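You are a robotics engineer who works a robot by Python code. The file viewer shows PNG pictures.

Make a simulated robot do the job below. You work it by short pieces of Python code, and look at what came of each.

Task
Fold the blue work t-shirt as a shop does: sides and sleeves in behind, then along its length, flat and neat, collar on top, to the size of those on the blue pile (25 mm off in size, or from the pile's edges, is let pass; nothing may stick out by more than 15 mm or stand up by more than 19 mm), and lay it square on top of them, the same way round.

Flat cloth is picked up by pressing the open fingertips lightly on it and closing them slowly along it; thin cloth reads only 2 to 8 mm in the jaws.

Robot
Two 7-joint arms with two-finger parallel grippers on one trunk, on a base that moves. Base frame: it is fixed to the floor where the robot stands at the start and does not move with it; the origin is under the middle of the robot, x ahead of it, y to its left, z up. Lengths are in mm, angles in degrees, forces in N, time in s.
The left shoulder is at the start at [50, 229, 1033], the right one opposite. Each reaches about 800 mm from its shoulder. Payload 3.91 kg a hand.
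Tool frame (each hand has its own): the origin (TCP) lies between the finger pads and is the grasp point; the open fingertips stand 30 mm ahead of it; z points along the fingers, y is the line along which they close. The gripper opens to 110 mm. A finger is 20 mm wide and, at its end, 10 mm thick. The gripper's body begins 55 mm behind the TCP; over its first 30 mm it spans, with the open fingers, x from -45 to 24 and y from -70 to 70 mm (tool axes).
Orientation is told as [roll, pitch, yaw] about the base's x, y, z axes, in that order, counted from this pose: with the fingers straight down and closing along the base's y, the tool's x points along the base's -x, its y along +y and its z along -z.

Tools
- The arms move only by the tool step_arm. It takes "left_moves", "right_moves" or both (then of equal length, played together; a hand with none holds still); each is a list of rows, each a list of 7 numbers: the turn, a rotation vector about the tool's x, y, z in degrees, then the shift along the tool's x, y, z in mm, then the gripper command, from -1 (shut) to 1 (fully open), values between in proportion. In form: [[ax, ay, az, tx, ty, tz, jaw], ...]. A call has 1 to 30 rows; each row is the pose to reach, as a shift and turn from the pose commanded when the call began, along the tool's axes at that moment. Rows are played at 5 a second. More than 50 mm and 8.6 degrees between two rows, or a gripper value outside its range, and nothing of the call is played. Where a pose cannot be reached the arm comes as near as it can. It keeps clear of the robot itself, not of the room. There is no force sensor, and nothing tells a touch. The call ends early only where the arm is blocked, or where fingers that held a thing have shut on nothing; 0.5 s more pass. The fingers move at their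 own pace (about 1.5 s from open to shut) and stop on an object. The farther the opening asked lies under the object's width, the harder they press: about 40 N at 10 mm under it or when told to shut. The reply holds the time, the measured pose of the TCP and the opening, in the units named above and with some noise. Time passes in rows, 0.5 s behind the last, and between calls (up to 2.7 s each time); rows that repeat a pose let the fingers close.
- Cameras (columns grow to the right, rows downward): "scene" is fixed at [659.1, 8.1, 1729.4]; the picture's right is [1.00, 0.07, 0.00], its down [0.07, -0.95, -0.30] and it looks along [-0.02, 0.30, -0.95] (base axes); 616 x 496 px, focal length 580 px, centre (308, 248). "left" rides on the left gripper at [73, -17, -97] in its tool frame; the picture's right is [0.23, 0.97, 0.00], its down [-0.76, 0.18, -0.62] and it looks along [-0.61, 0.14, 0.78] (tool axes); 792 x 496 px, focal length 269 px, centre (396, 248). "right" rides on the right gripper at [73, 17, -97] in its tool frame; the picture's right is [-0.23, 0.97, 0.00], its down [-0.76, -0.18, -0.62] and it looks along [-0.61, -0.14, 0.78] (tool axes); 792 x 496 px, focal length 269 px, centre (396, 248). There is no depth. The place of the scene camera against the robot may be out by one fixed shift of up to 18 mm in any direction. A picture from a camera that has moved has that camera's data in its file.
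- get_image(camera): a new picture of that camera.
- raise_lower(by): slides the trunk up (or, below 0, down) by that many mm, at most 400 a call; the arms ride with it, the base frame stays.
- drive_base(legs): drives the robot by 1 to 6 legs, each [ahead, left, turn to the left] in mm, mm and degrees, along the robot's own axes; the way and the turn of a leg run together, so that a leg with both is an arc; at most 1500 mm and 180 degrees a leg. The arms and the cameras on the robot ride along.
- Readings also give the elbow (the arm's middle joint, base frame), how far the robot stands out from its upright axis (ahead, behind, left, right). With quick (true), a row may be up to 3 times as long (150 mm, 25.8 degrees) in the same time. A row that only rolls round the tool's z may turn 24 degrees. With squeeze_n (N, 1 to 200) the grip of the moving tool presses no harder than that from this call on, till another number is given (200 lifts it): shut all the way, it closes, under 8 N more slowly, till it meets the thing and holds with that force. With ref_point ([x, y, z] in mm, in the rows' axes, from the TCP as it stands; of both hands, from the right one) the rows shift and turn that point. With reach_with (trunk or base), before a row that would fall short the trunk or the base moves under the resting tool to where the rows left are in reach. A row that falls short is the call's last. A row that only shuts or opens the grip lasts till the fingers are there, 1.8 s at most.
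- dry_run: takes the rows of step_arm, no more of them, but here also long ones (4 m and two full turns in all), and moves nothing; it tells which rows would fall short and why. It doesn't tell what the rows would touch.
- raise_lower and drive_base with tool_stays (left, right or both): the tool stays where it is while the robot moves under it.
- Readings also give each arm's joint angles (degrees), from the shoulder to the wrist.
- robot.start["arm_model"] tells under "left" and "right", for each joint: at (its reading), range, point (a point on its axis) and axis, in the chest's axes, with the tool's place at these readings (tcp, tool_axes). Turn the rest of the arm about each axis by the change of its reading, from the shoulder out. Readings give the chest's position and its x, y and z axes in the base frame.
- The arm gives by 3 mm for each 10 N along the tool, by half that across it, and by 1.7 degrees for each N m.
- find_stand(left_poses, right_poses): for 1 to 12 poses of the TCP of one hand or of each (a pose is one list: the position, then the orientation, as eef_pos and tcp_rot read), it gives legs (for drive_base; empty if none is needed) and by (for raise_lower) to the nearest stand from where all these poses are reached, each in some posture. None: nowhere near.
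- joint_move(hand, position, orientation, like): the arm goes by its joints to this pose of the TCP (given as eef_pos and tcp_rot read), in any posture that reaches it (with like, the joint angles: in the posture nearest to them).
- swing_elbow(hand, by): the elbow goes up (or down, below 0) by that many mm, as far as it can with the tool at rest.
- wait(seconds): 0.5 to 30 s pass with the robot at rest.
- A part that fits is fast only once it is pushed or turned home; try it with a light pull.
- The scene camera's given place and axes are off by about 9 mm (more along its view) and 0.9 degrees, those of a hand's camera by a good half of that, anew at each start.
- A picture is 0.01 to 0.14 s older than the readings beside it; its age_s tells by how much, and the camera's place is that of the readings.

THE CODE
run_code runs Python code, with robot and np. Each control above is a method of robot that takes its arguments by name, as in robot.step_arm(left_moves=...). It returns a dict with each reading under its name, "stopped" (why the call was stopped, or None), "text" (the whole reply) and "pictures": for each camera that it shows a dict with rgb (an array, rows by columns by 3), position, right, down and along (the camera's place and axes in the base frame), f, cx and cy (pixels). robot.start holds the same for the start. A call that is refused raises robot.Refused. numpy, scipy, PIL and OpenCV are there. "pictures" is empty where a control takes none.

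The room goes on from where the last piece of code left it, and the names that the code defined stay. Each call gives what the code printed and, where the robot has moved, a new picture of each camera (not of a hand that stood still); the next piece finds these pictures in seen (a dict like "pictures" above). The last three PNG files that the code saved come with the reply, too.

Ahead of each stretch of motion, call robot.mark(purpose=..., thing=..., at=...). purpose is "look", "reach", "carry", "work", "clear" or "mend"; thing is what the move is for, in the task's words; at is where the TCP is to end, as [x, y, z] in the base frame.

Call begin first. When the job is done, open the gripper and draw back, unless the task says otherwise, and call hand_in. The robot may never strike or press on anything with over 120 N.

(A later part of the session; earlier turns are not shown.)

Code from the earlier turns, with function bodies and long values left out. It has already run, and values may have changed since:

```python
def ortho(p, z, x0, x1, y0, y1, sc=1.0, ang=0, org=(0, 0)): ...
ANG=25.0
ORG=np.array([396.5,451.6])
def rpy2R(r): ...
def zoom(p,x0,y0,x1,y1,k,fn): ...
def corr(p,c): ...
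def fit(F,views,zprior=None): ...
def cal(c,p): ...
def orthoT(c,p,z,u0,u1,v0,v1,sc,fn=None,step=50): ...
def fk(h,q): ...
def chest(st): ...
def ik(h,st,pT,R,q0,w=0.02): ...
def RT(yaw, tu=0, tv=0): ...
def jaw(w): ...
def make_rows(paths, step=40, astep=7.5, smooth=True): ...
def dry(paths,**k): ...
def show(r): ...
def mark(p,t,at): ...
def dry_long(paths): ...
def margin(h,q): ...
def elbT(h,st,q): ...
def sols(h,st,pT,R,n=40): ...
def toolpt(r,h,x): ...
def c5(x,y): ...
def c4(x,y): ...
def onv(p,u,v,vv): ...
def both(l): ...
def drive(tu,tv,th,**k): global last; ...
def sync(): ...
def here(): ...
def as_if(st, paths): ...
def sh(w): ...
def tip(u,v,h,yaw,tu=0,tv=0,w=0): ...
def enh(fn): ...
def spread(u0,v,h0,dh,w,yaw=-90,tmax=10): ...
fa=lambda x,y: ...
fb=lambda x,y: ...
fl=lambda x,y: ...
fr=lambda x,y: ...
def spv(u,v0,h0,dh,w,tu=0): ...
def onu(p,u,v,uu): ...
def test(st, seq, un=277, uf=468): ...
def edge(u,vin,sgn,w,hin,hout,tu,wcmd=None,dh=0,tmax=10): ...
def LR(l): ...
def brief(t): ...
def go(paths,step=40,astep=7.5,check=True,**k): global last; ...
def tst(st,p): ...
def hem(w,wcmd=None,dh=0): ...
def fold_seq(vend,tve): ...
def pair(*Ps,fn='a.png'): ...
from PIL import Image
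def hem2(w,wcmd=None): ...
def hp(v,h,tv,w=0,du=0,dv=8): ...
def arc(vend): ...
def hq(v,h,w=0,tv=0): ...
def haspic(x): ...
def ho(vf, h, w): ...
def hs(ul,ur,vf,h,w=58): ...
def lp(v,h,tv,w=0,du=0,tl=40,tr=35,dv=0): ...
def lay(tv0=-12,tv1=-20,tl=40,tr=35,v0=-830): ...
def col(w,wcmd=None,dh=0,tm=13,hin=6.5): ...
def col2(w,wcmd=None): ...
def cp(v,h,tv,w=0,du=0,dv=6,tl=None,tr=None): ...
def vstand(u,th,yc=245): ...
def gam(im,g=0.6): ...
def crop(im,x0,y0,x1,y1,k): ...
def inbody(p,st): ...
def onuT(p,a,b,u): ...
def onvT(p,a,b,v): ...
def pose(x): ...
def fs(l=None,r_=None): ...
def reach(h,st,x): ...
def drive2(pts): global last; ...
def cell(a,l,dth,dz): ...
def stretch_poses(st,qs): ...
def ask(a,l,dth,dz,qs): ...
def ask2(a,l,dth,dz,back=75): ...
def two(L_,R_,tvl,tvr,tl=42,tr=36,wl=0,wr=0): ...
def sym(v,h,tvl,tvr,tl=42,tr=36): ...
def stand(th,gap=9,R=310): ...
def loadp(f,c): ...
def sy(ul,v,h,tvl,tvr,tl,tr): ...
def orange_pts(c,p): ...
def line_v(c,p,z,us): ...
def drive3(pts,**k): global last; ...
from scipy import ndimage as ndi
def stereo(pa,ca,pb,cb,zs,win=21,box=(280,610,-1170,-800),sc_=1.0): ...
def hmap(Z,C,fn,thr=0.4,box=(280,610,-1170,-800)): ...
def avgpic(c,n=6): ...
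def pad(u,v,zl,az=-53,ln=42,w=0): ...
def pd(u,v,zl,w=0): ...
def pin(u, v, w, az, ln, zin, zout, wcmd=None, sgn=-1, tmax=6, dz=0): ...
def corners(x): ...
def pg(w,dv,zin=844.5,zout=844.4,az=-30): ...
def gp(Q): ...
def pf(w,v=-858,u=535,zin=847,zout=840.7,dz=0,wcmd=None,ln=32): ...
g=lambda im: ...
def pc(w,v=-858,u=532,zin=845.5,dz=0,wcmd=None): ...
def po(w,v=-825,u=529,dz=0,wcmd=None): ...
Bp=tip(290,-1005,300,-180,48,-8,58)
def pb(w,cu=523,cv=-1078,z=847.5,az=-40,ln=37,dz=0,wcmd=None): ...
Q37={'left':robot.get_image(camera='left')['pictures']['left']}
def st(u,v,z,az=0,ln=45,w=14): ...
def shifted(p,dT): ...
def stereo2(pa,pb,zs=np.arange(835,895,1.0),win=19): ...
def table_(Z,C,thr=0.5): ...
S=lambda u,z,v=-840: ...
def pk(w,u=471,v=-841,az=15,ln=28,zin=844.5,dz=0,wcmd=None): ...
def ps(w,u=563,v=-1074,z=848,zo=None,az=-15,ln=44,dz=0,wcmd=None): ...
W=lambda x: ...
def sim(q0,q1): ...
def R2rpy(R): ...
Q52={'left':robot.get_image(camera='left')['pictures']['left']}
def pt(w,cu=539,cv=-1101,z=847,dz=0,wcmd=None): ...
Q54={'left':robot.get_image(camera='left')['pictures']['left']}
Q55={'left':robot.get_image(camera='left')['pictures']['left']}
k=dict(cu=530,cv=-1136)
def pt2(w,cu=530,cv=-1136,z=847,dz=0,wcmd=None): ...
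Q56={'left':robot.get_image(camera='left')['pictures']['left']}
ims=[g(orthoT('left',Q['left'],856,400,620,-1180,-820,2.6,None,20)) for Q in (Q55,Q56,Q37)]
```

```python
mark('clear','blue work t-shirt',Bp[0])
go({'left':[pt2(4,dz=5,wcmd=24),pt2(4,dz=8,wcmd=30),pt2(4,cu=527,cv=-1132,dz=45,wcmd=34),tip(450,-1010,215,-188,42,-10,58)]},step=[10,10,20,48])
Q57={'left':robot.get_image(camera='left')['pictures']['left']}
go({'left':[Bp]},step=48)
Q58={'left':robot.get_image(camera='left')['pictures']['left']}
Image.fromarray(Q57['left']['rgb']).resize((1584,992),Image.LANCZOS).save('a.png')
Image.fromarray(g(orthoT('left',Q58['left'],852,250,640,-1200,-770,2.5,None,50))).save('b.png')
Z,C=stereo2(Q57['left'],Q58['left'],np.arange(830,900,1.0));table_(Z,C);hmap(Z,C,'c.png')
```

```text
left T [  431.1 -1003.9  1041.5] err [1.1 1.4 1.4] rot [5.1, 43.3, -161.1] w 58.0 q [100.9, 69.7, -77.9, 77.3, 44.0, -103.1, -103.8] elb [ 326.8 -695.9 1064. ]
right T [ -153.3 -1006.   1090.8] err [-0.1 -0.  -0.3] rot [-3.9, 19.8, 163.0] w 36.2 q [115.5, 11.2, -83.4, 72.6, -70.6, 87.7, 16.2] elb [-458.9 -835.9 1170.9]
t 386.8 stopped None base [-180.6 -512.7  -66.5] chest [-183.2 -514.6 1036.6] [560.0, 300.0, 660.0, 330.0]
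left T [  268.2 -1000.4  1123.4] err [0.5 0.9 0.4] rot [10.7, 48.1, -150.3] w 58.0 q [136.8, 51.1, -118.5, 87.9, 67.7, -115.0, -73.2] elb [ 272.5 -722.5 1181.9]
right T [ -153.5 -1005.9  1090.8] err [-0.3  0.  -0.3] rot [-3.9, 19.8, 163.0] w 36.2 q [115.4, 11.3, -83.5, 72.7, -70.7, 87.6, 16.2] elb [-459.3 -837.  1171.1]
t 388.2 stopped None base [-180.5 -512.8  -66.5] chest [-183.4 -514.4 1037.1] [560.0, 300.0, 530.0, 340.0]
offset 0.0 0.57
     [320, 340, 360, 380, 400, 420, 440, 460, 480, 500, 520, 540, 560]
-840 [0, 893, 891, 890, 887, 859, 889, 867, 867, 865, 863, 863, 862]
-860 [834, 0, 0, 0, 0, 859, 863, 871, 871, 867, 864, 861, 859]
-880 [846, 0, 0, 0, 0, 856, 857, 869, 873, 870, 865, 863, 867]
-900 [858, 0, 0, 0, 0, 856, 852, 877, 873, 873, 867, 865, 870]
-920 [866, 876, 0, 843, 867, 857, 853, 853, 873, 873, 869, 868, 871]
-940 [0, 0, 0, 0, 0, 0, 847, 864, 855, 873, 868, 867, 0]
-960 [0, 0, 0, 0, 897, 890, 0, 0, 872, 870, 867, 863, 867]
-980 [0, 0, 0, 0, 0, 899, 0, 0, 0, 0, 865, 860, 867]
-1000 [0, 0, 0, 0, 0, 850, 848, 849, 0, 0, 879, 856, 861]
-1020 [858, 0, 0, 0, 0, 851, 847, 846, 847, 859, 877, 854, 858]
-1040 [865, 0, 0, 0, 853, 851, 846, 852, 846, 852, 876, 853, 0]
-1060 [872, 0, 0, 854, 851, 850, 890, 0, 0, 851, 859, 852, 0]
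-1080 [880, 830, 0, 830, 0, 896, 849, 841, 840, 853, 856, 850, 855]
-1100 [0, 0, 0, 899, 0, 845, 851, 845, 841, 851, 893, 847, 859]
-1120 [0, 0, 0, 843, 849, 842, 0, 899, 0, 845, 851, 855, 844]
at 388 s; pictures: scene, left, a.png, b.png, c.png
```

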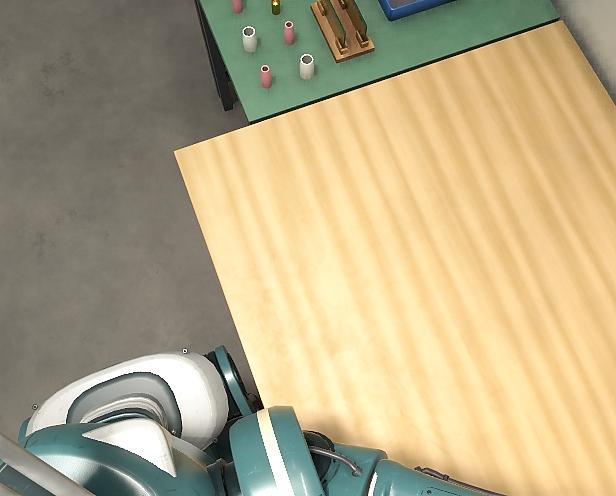

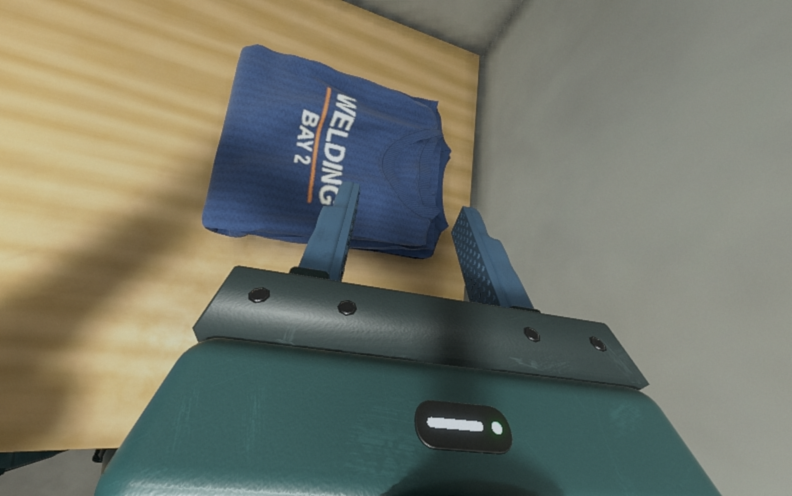

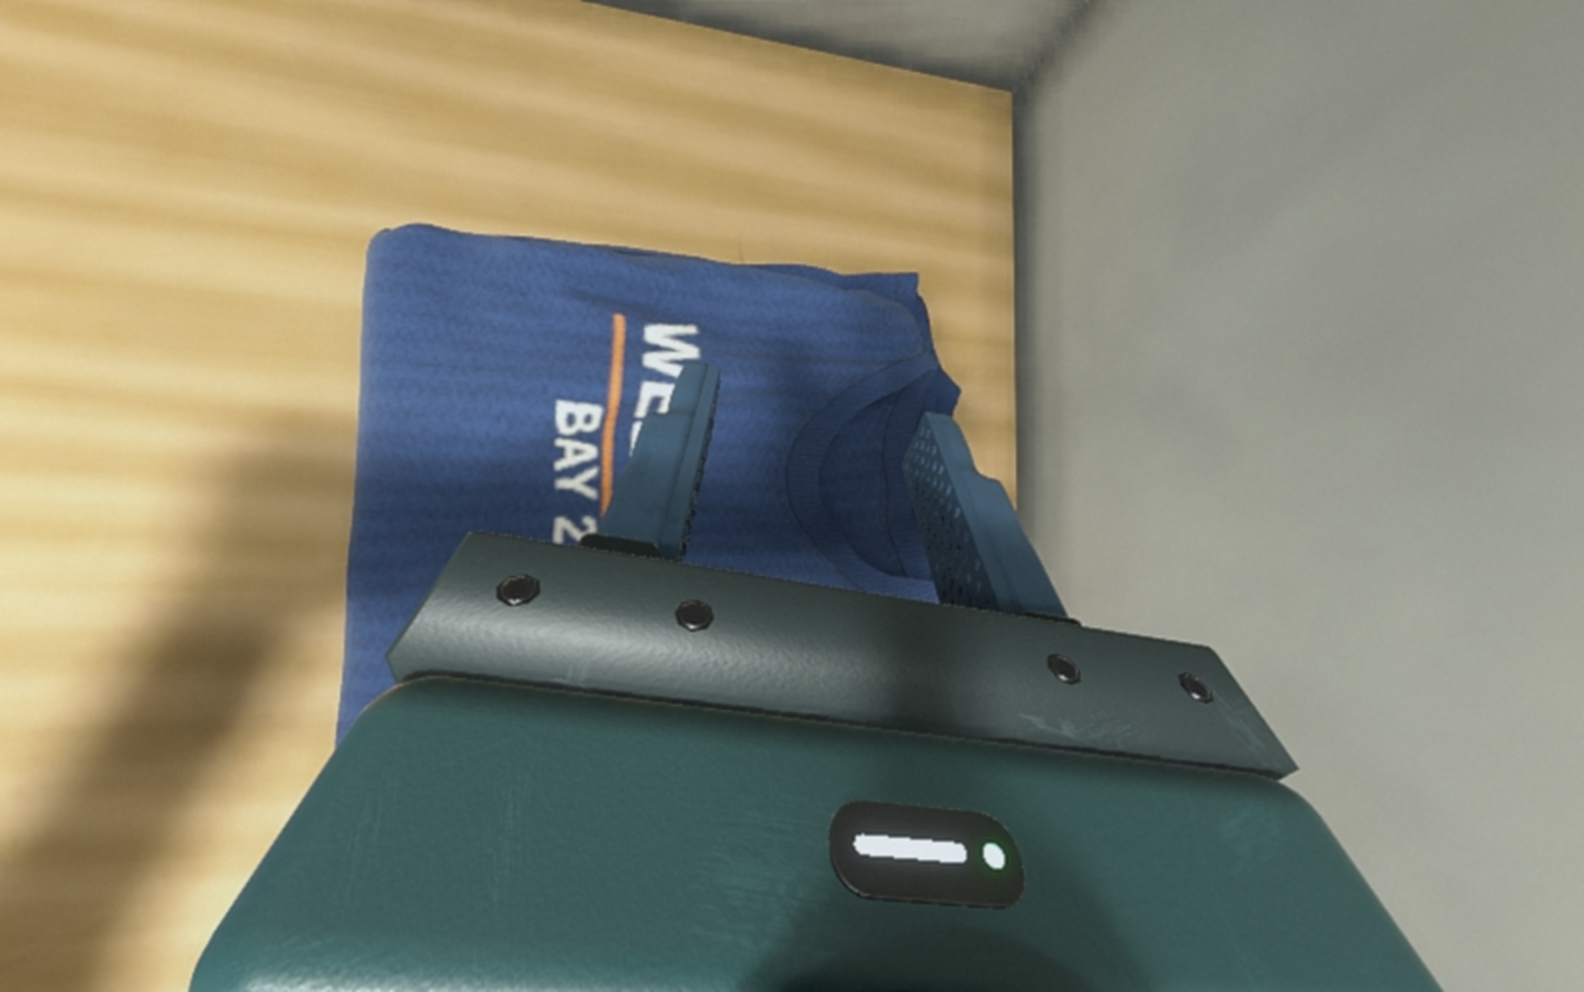

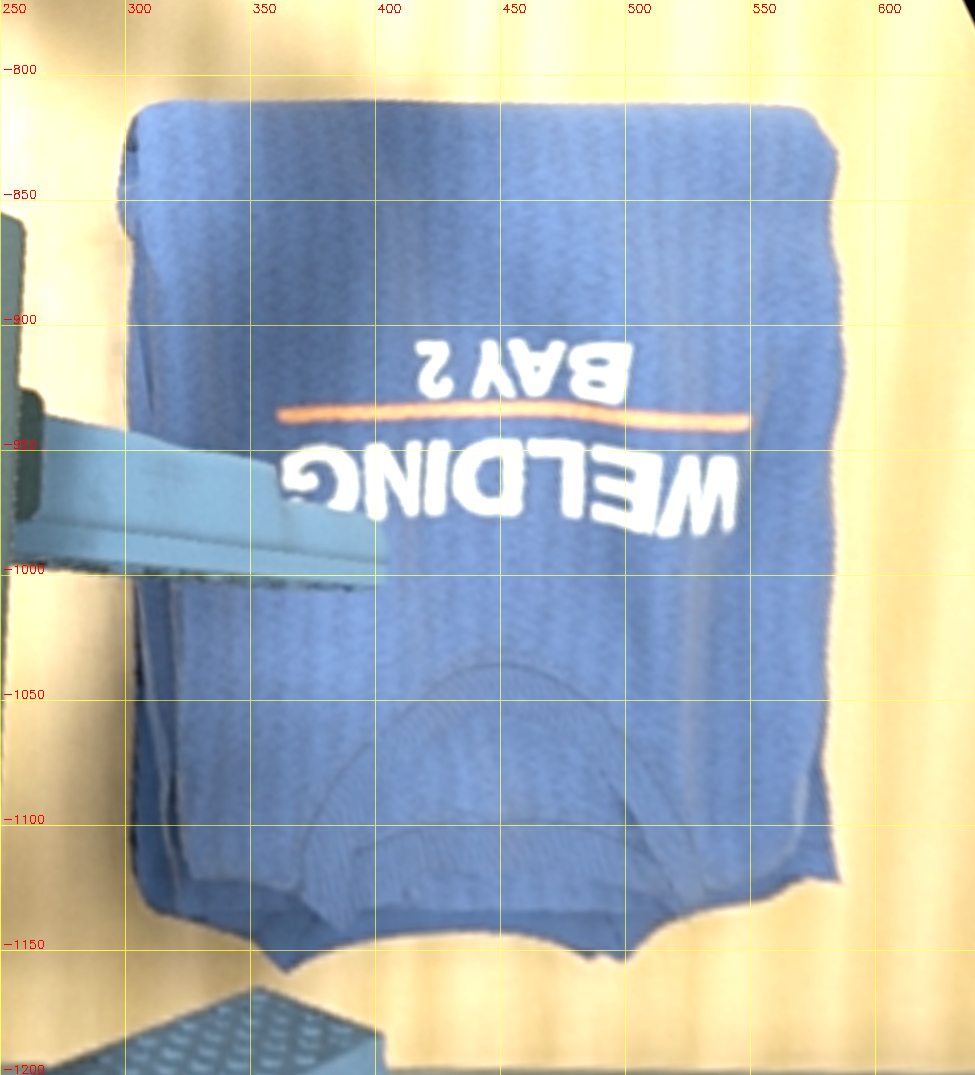

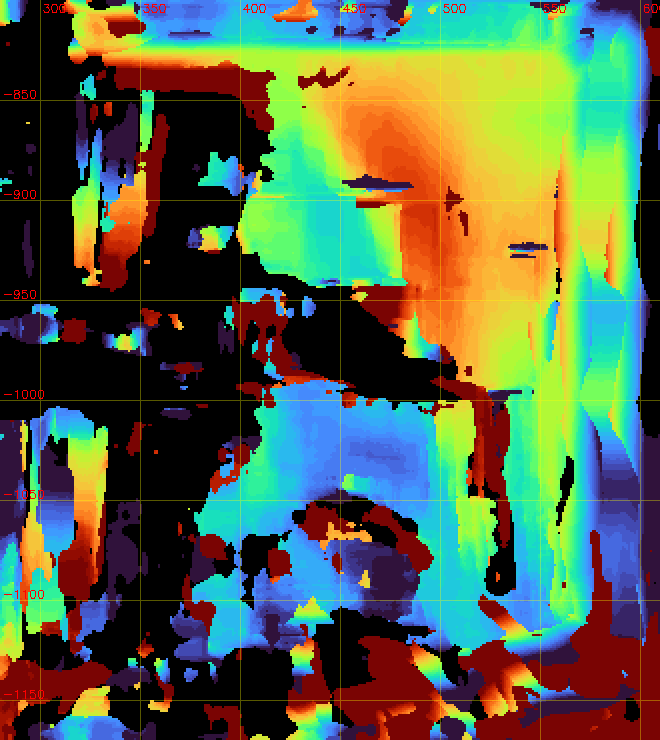

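```python
def tabz(pa,pb,box,zs=np.arange(775,835,1.0)):
    out=[]
    for z in zs:
        A_=ortho(cal('left',pa),z,*box,1,ANG,ORG).astype(np.float32).mean(2);B_=ortho(cal('left',pb),z,*box,1,ANG,ORG).astype(np.float32).mean(2)
        if A_.min()<5 or B_.min()<5: return None
        h=lambda x: ndi.gaussian_filter(x,(4,1.2))-ndi.gaussian_filter(x,(4,9))
        A_=h(A_)[5:-5,10:-10];B_=h(B_)[5:-5,10:-10];out.append((A_*B_).sum()/np.sqrt((A_*A_).sum()*(B_*B_).sum()))
    return zs[np.argmax(out)],round(float(max(out)),2)
for box in ((630,760,-860,-780),(630,760,-1000,-920),(630,760,-1180,-1100),(450,600,-780,-730),(450,600,-720,-670),(600,720,-780,-700)):
    print(box,tabz(Q57['left'],Q58['left'],box))
a=g(orthoT('left',Q58['left'],834,290,610,-1190,-1090,5,None,20));b=g(orthoT('left',Q58['left'],848,290,610,-1190,-1090,5,None,20))
Image.fromarray(np.vstack([a,b])).save('a.png')
Image.fromarray(g(np.array(crop(Q58['left']['rgb'],190,30,470,270,5)))).save('b.png')
```

```text
(630, 760, -860, -780) None
(630, 760, -1000, -920) None
(630, 760, -1180, -1100) (np.float64(795.0), 0.9)
(450, 600, -780, -730) (np.float64(795.0), 0.93)
(450, 600, -720, -670) (np.float64(797.0), 0.99)
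(600, 720, -780, -700) None
at 388 s; pictures: a.png, b.png
```

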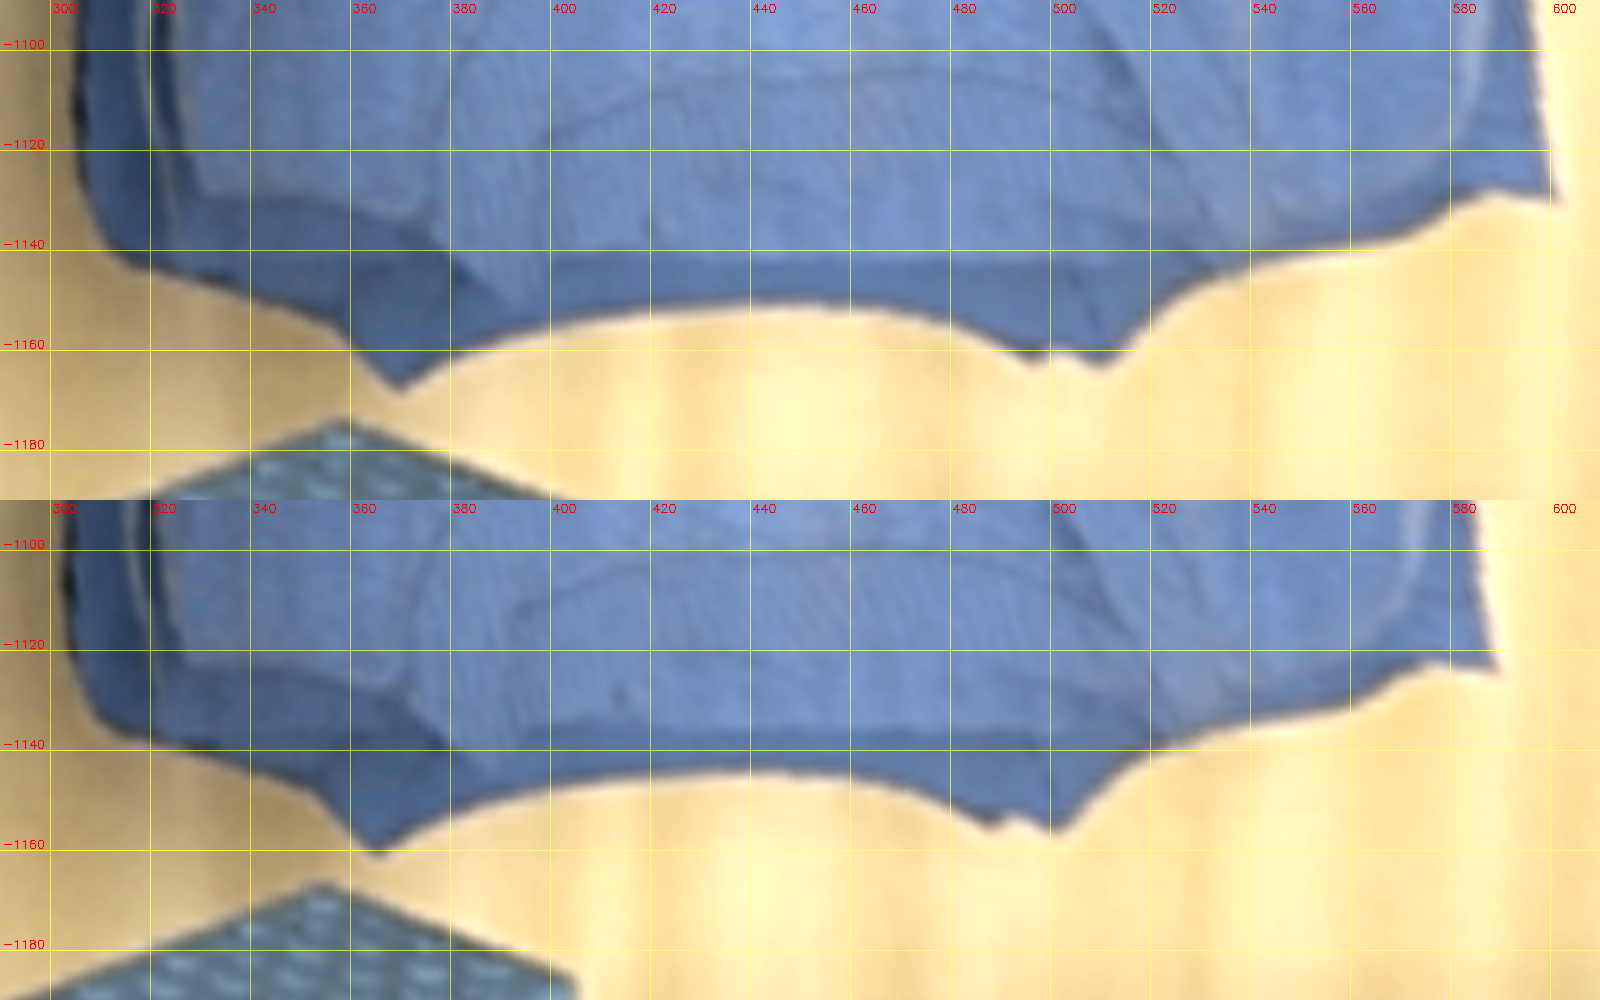

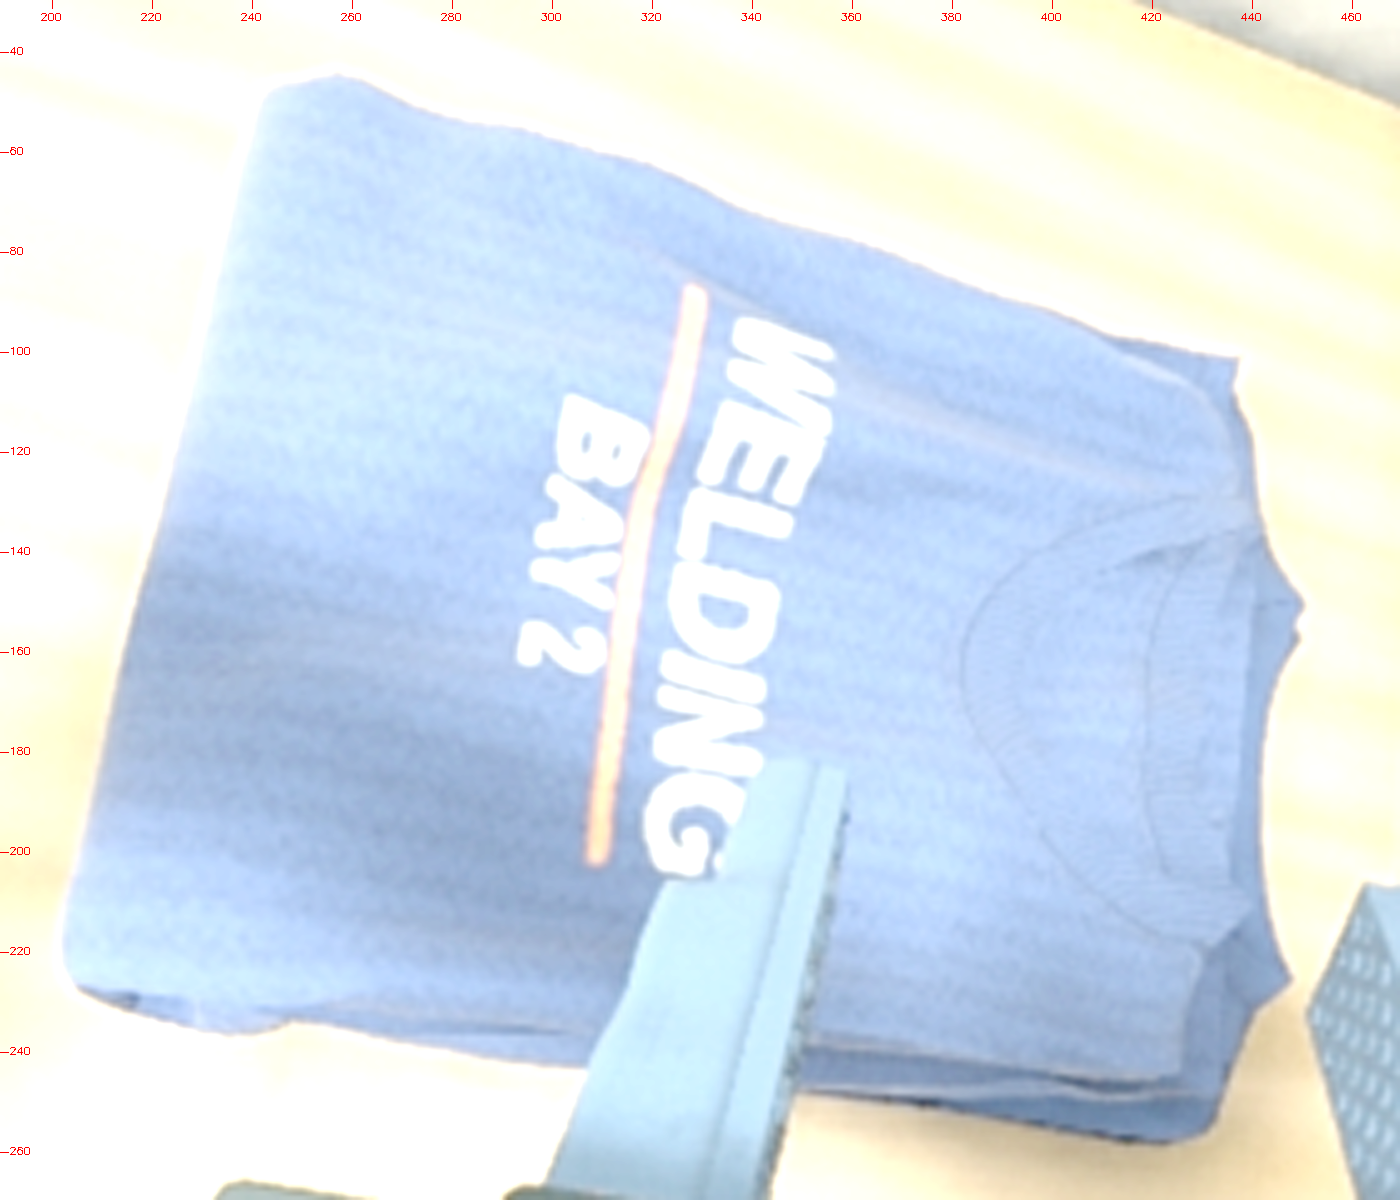

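```python
def pn(w,u=347,v=-1101,z=846.5,az=-4,ln=30,dz=0,wcmd=None): return pin(u,v,w,az,ln,z,z-0.01,wcmd=wcmd,dz=dz)
print(tst(None,{'left':[pn(32,dz=30),pn(32),pn(4,u=338,v=-1125,dz=12)]}),corners(pn(4,u=338,v=-1125)))
mark('mend','shoulder of the blue work t-shirt',pn(32)[0])
go({'left':[pn(36,u=335,v=-1085,dz=100,ln=35),pn(32,dz=30)]},step=[48,30])
Q59={'left':robot.get_image(camera='left')['pictures']['left']}
Image.fromarray(g(Q59['left']['rgb'])).resize((1584,992),Image.LANCZOS).save('a.png')
Image.fromarray(g(orthoT('left',Q59['left'],851,290,430,-1180,-1060,7,None,20))).save('b.png')
```

```text
every row is in reach [[338.0, -1129.0, 846.0], [338.0, -1125.0, 846.0], [260.0, -1192.0, 903.0], [270.0, -1052.0, 903.0]]
left T [  340.3 -1116.    908. ] err [0.8 0.5 0.5] rot [-0.1, 30.4, -159.1] w 33.0 q [104.1, 42.0, -116.2, 45.8, 78.7, -85.1, -89.9] elb [ 234.3 -809.4 1088. ]
right T [ -153.6 -1005.8  1090.9] err [-0.4  0.1 -0.2] rot [-3.9, 19.8, 163.0] w 36.2 q [115.4, 11.3, -83.5, 72.7, -70.7, 87.6, 16.2] elb [-459.2 -836.9 1172. ]
t 390.2 stopped None base [-180.6 -512.7  -66.5] chest [-183.3 -514.4 1037.3] [650.0, 300.0, 560.0, 340.0]
at 390 s; pictures: scene, left, a.png, b.png
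```

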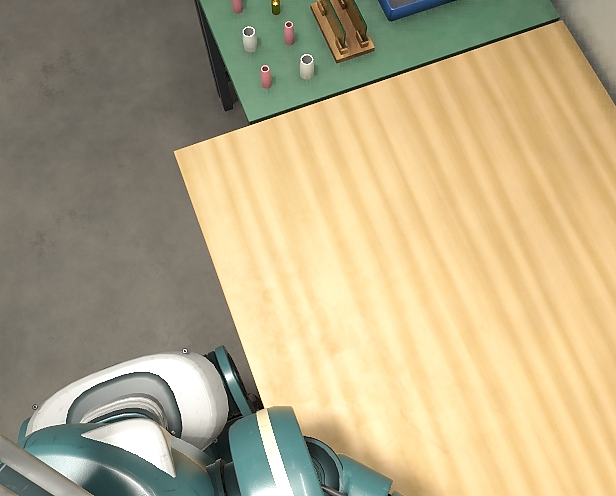

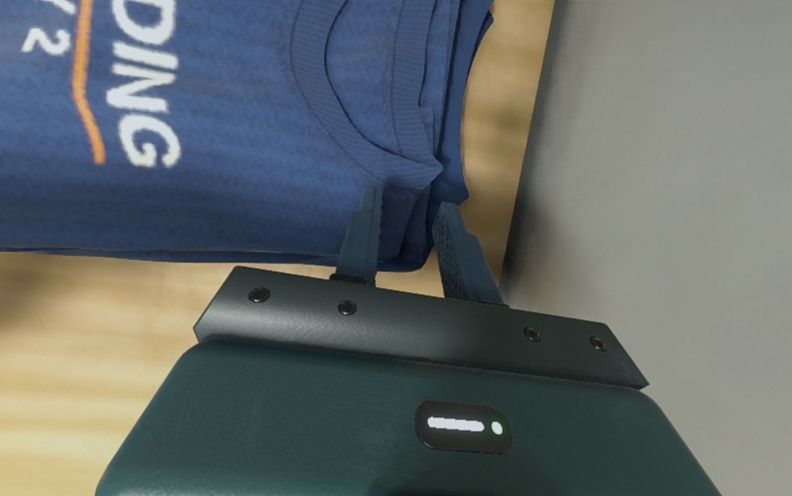

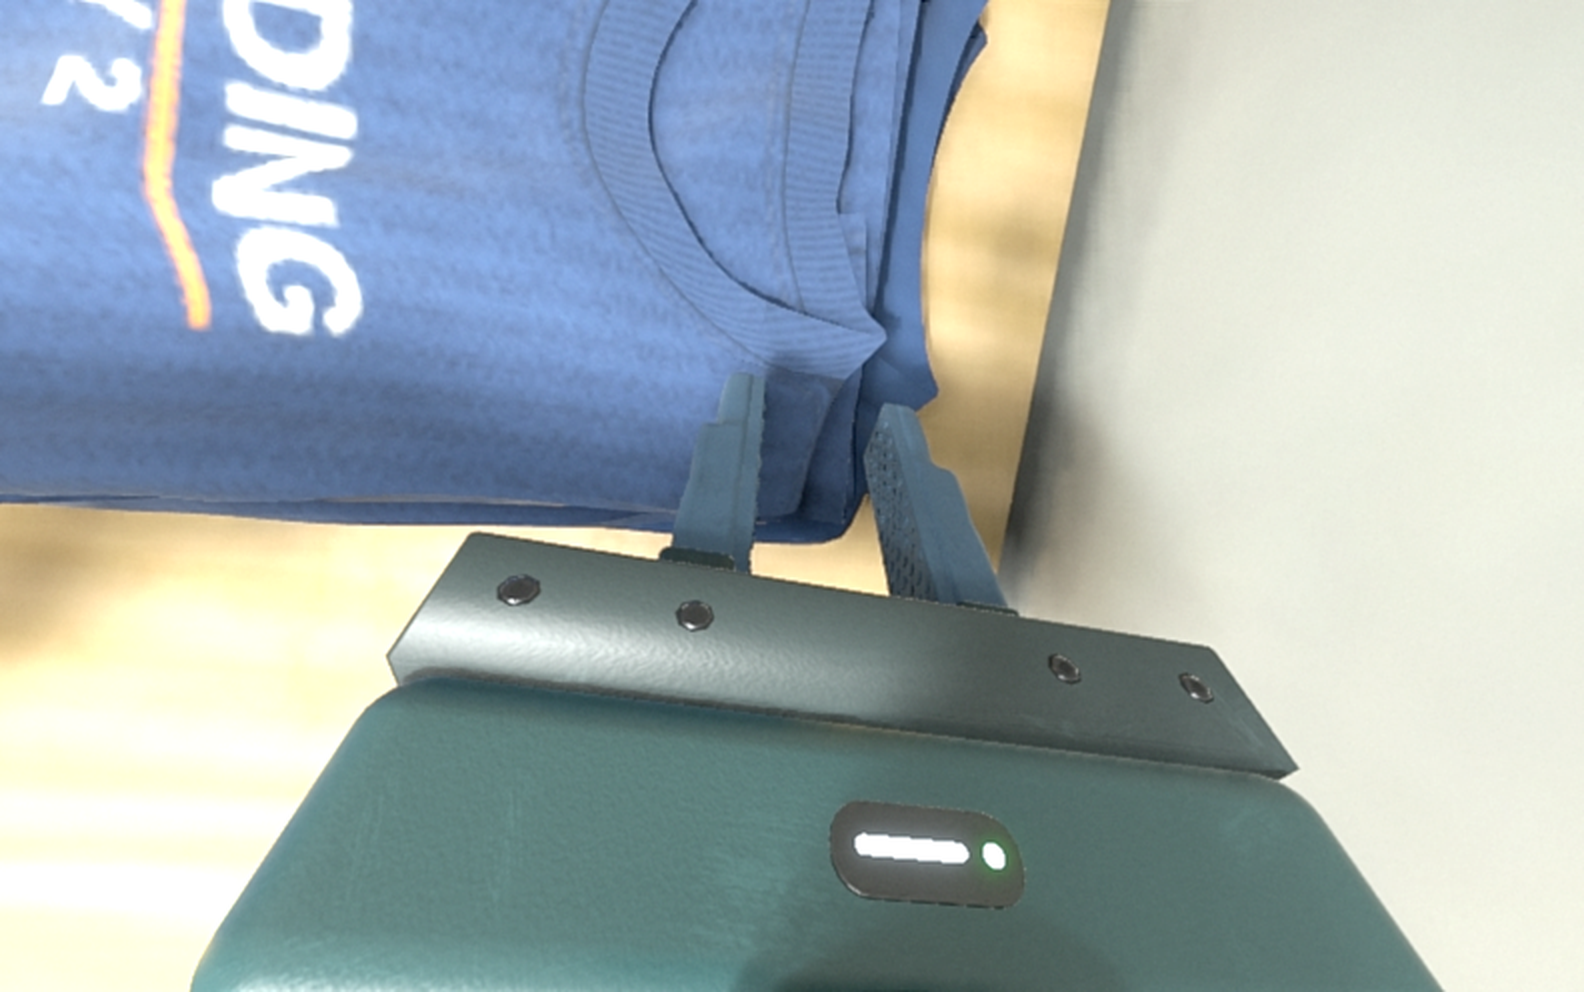

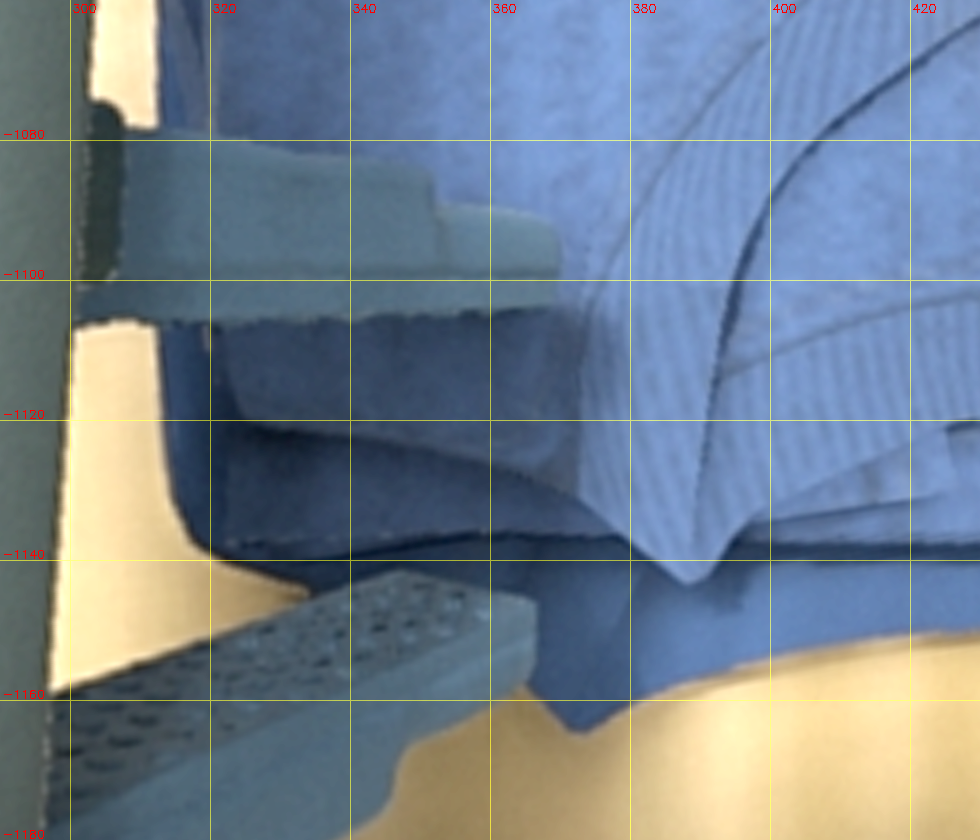

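```python
k=dict(u=351,az=-9)
go({'left':[pn(30,dz=9,v=-1101,**k),pn(30,v=-1101,**k)]+[pn(w,v=v,**k) for w,v in ((23,-1102),(16,-1103),(9,-1104))]+[pn(4,v=-1105,wcmd=0,**k),pn(4,v=-1105,wcmd=0,**k),pn(4,v=-1105,dz=1,wcmd=0,**k),pn(4,v=-1109,dz=13,wcmd=0,**k)]},step=[24,5,20,20,20,20,20,20,7],squeeze_n=20)
Q60={'left':robot.get_image(camera='left')['pictures']['left']}
Image.fromarray(g(Q60['left']['rgb'])).resize((1584,992),Image.LANCZOS).save('a.png')
```

```text
left T [  345.4 -1109.1   892. ] err [1.  0.9 1.5] rot [-0.3, 30.2, -164.0] w 0.0 q [103.6, 46.1, -115.4, 52.0, 76.6, -82.4, -91.4] elb [ 251.8 -795.5 1083. ]
right T [ -153.6 -1005.8  1090.9] err [-0.4  0.1 -0.2] rot [-3.9, 19.8, 163.0] w 36.2 q [115.4, 11.3, -83.5, 72.7, -70.7, 87.6, 16.2] elb [-459.2 -836.9 1172. ]
t 392.8 stopped None base [-180.6 -512.7  -66.5] chest [-183.2 -514.5 1037.2] [640.0, 300.0, 570.0, 340.0]
at 393 s; pictures: scene, left, a.png
```

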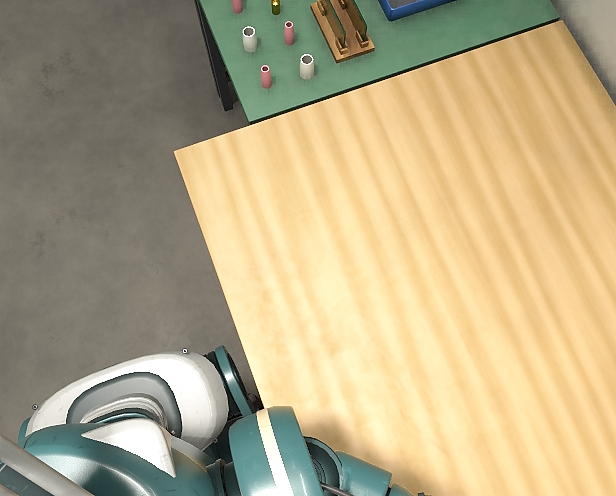

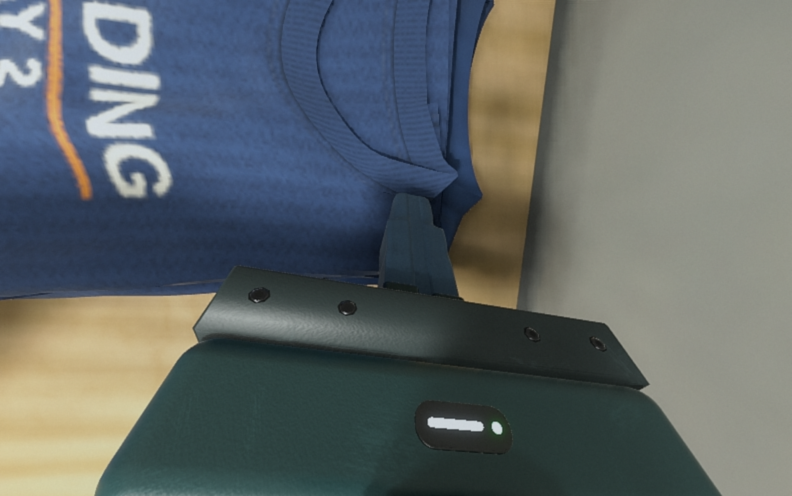

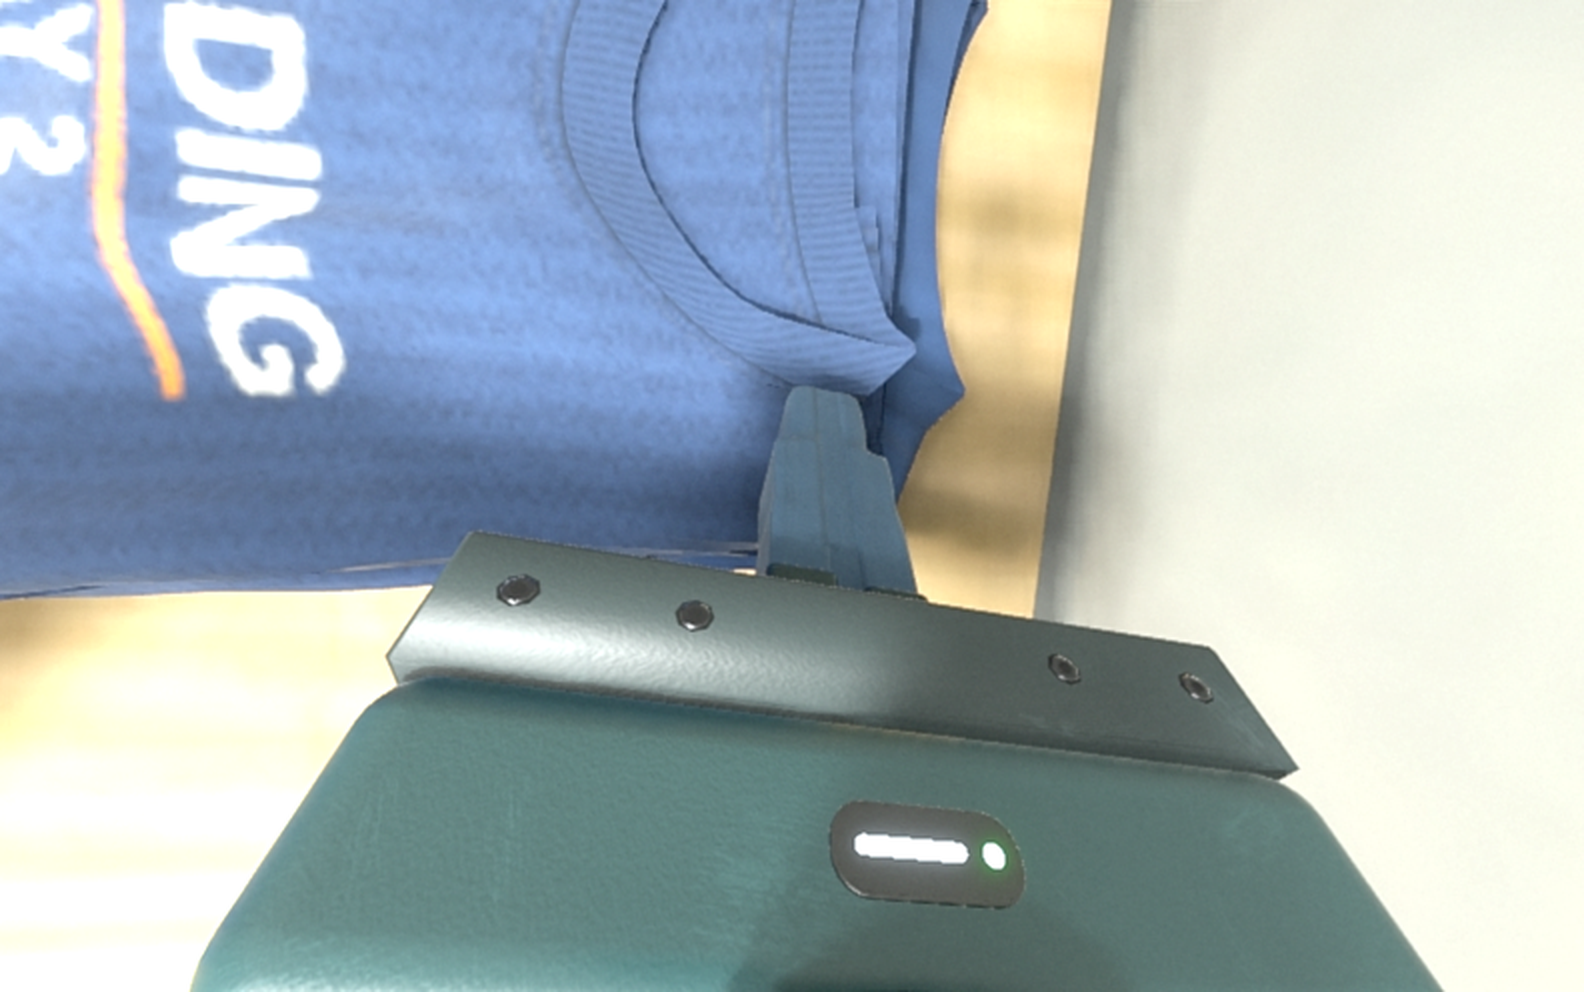

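```python
for a_,b_ in ((Q58,Q59),(Q58,Q60)):
    Z,C=stereo(a_['left'],'left',b_['left'],'left',np.arange(820,875,0.5),15)
    for v in range(-1060,-1170,-10): print(v,[ (int(Z[-800-v,u-280]) if C[-800-v,u-280]>0.55 else 0) for u in range(330,470,10)])
    print()
Image.fromarray(np.hstack([g(orthoT('left',Q['left'],846,290,430,-1180,-1060,5,None,20)) for Q in (Q58,Q59)])).save('b.png')
```

```text
-1060 [0, 859, 856, 854, 851, 852, 853, 854, 855, 0, 847, 0, 0, 0]
-1070 [0, 858, 855, 853, 852, 851, 851, 852, 0, 0, 848, 0, 0, 0]
-1080 [0, 0, 0, 851, 850, 850, 850, 0, 0, 857, 852, 851, 873, 855]
-1090 [864, 0, 0, 0, 0, 849, 0, 0, 0, 847, 851, 850, 850, 846]
-1100 [0, 0, 0, 0, 0, 0, 0, 0, 845, 844, 843, 850, 848, 845]
-1110 [0, 0, 0, 0, 0, 0, 847, 0, 844, 844, 843, 852, 0, 0]
-1120 [854, 850, 848, 848, 848, 846, 849, 848, 844, 0, 845, 844, 0, 866]
-1130 [0, 849, 845, 847, 848, 848, 846, 867, 864, 861, 843, 843, 860, 845]
-1140 [829, 0, 0, 840, 839, 840, 842, 867, 831, 829, 0, 0, 0, 0]
-1150 [824, 0, 0, 0, 0, 825, 820, 0, 0, 0, 874, 0, 0, 0]
-1160 [0, 866, 0, 0, 0, 0, 0, 0, 0, 0, 863, 862, 850, 0]

-1060 [864, 860, 858, 855, 855, 854, 854, 855, 856, 852, 849, 0, 0, 0]
-1070 [0, 861, 857, 854, 855, 853, 853, 853, 0, 0, 0, 0, 0, 827]
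-1080 [0, 859, 0, 853, 852, 852, 851, 0, 0, 0, 0, 0, 0, 844]
-1090 [0, 0, 0, 0, 0, 852, 0, 0, 861, 0, 0, 0, 0, 0]
-1100 [0, 0, 0, 0, 0, 851, 0, 0, 0, 838, 0, 0, 846, 843]
-1110 [849, 0, 0, 0, 0, 839, 857, 0, 841, 838, 838, 844, 844, 0]
-1120 [0, 0, 0, 846, 836, 839, 857, 859, 0, 0, 0, 839, 864, 865]
-1130 [0, 0, 0, 0, 871, 840, 0, 851, 868, 858, 856, 843, 849, 845]
-1140 [0, 0, 0, 857, 844, 0, 821, 0, 0, 0, 0, 0, 0, 0]
-1150 [863, 0, 847, 846, 831, 0, 0, 0, 0, 0, 870, 872, 0, 0]
-1160 [0, 0, 820, 830, 824, 0, 0, 0, 0, 0, 0, 862, 846, 848]
at 393 s; pictures: b.png
```

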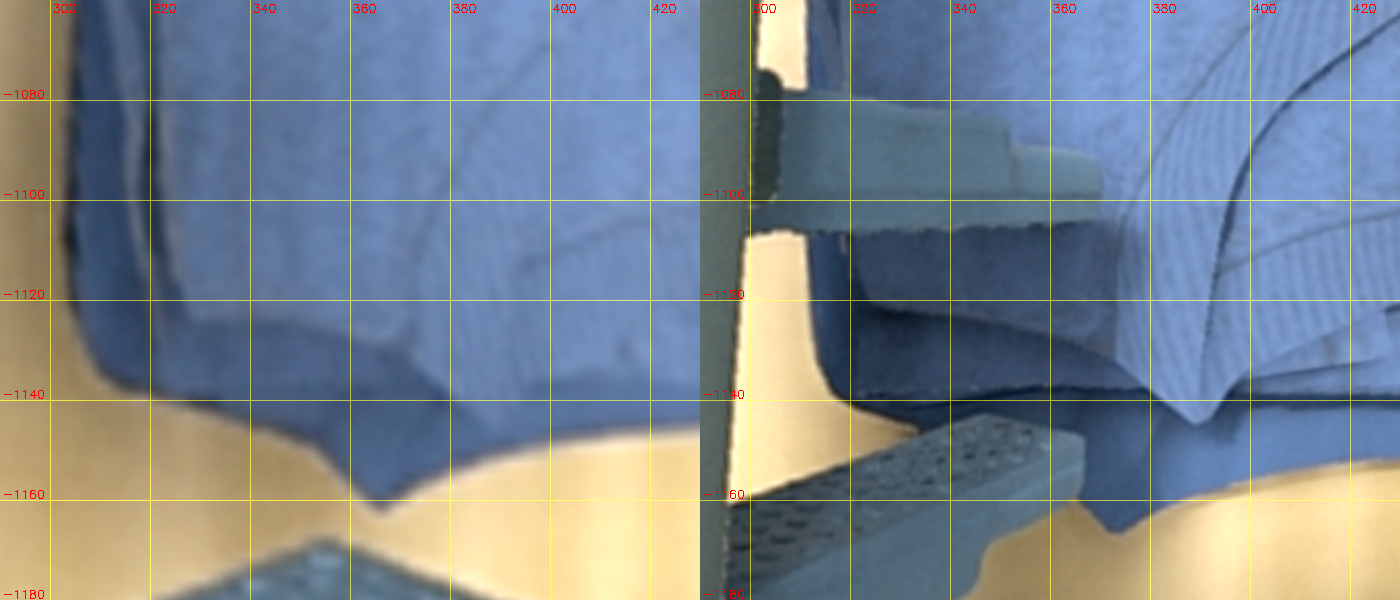

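```python
k=dict(u=351,az=-9,z=841.5)
go({'left':[pn(30,dz=18,v=-1103,**k),pn(30,dz=13,v=-1101,**k),pn(30,dz=8,v=-1101,**k),pn(30,v=-1101,**k)]+[pn(w,v=v,**k) for w,v in ((23,-1102),(16,-1103),(9,-1104))]+[pn(4,v=-1105,wcmd=0,**k),pn(4,v=-1105,wcmd=0,**k),pn(4,v=-1105,dz=1,wcmd=0,**k),pn(4,v=-1108,dz=15,wcmd=0,**k)]},step=[24,10,10,4,20,20,20,20,20,20,8],squeeze_n=20)
Q61={'left':robot.get_image(camera='left')['pictures']['left']}
Image.fromarray(g(Q61['left']['rgb'])).resize((1584,992),Image.LANCZOS).save('a.png')
```

```text
left T [  345.4 -1108.9   888.6] err [1.  0.1 1.1] rot [-0.3, 30.2, -164.0] w 1.8 q [103.9, 46.1, -116.7, 52.2, 77.5, -81.7, -91.0] elb [ 251.8 -795.5 1083. ]
right T [ -153.5 -1005.9  1091. ] err [-0.3  0.  -0.1] rot [-3.9, 19.8, 163.0] w 36.2 q [115.5, 11.3, -83.5, 72.7, -70.7, 87.6, 16.2] elb [-459.2 -836.9 1172. ]
t 396.2 stopped None base [-180.6 -512.7  -66.5] chest [-183.2 -514.5 1037.2] [640.0, 300.0, 570.0, 340.0]
at 396 s; pictures: scene, left, a.png
```

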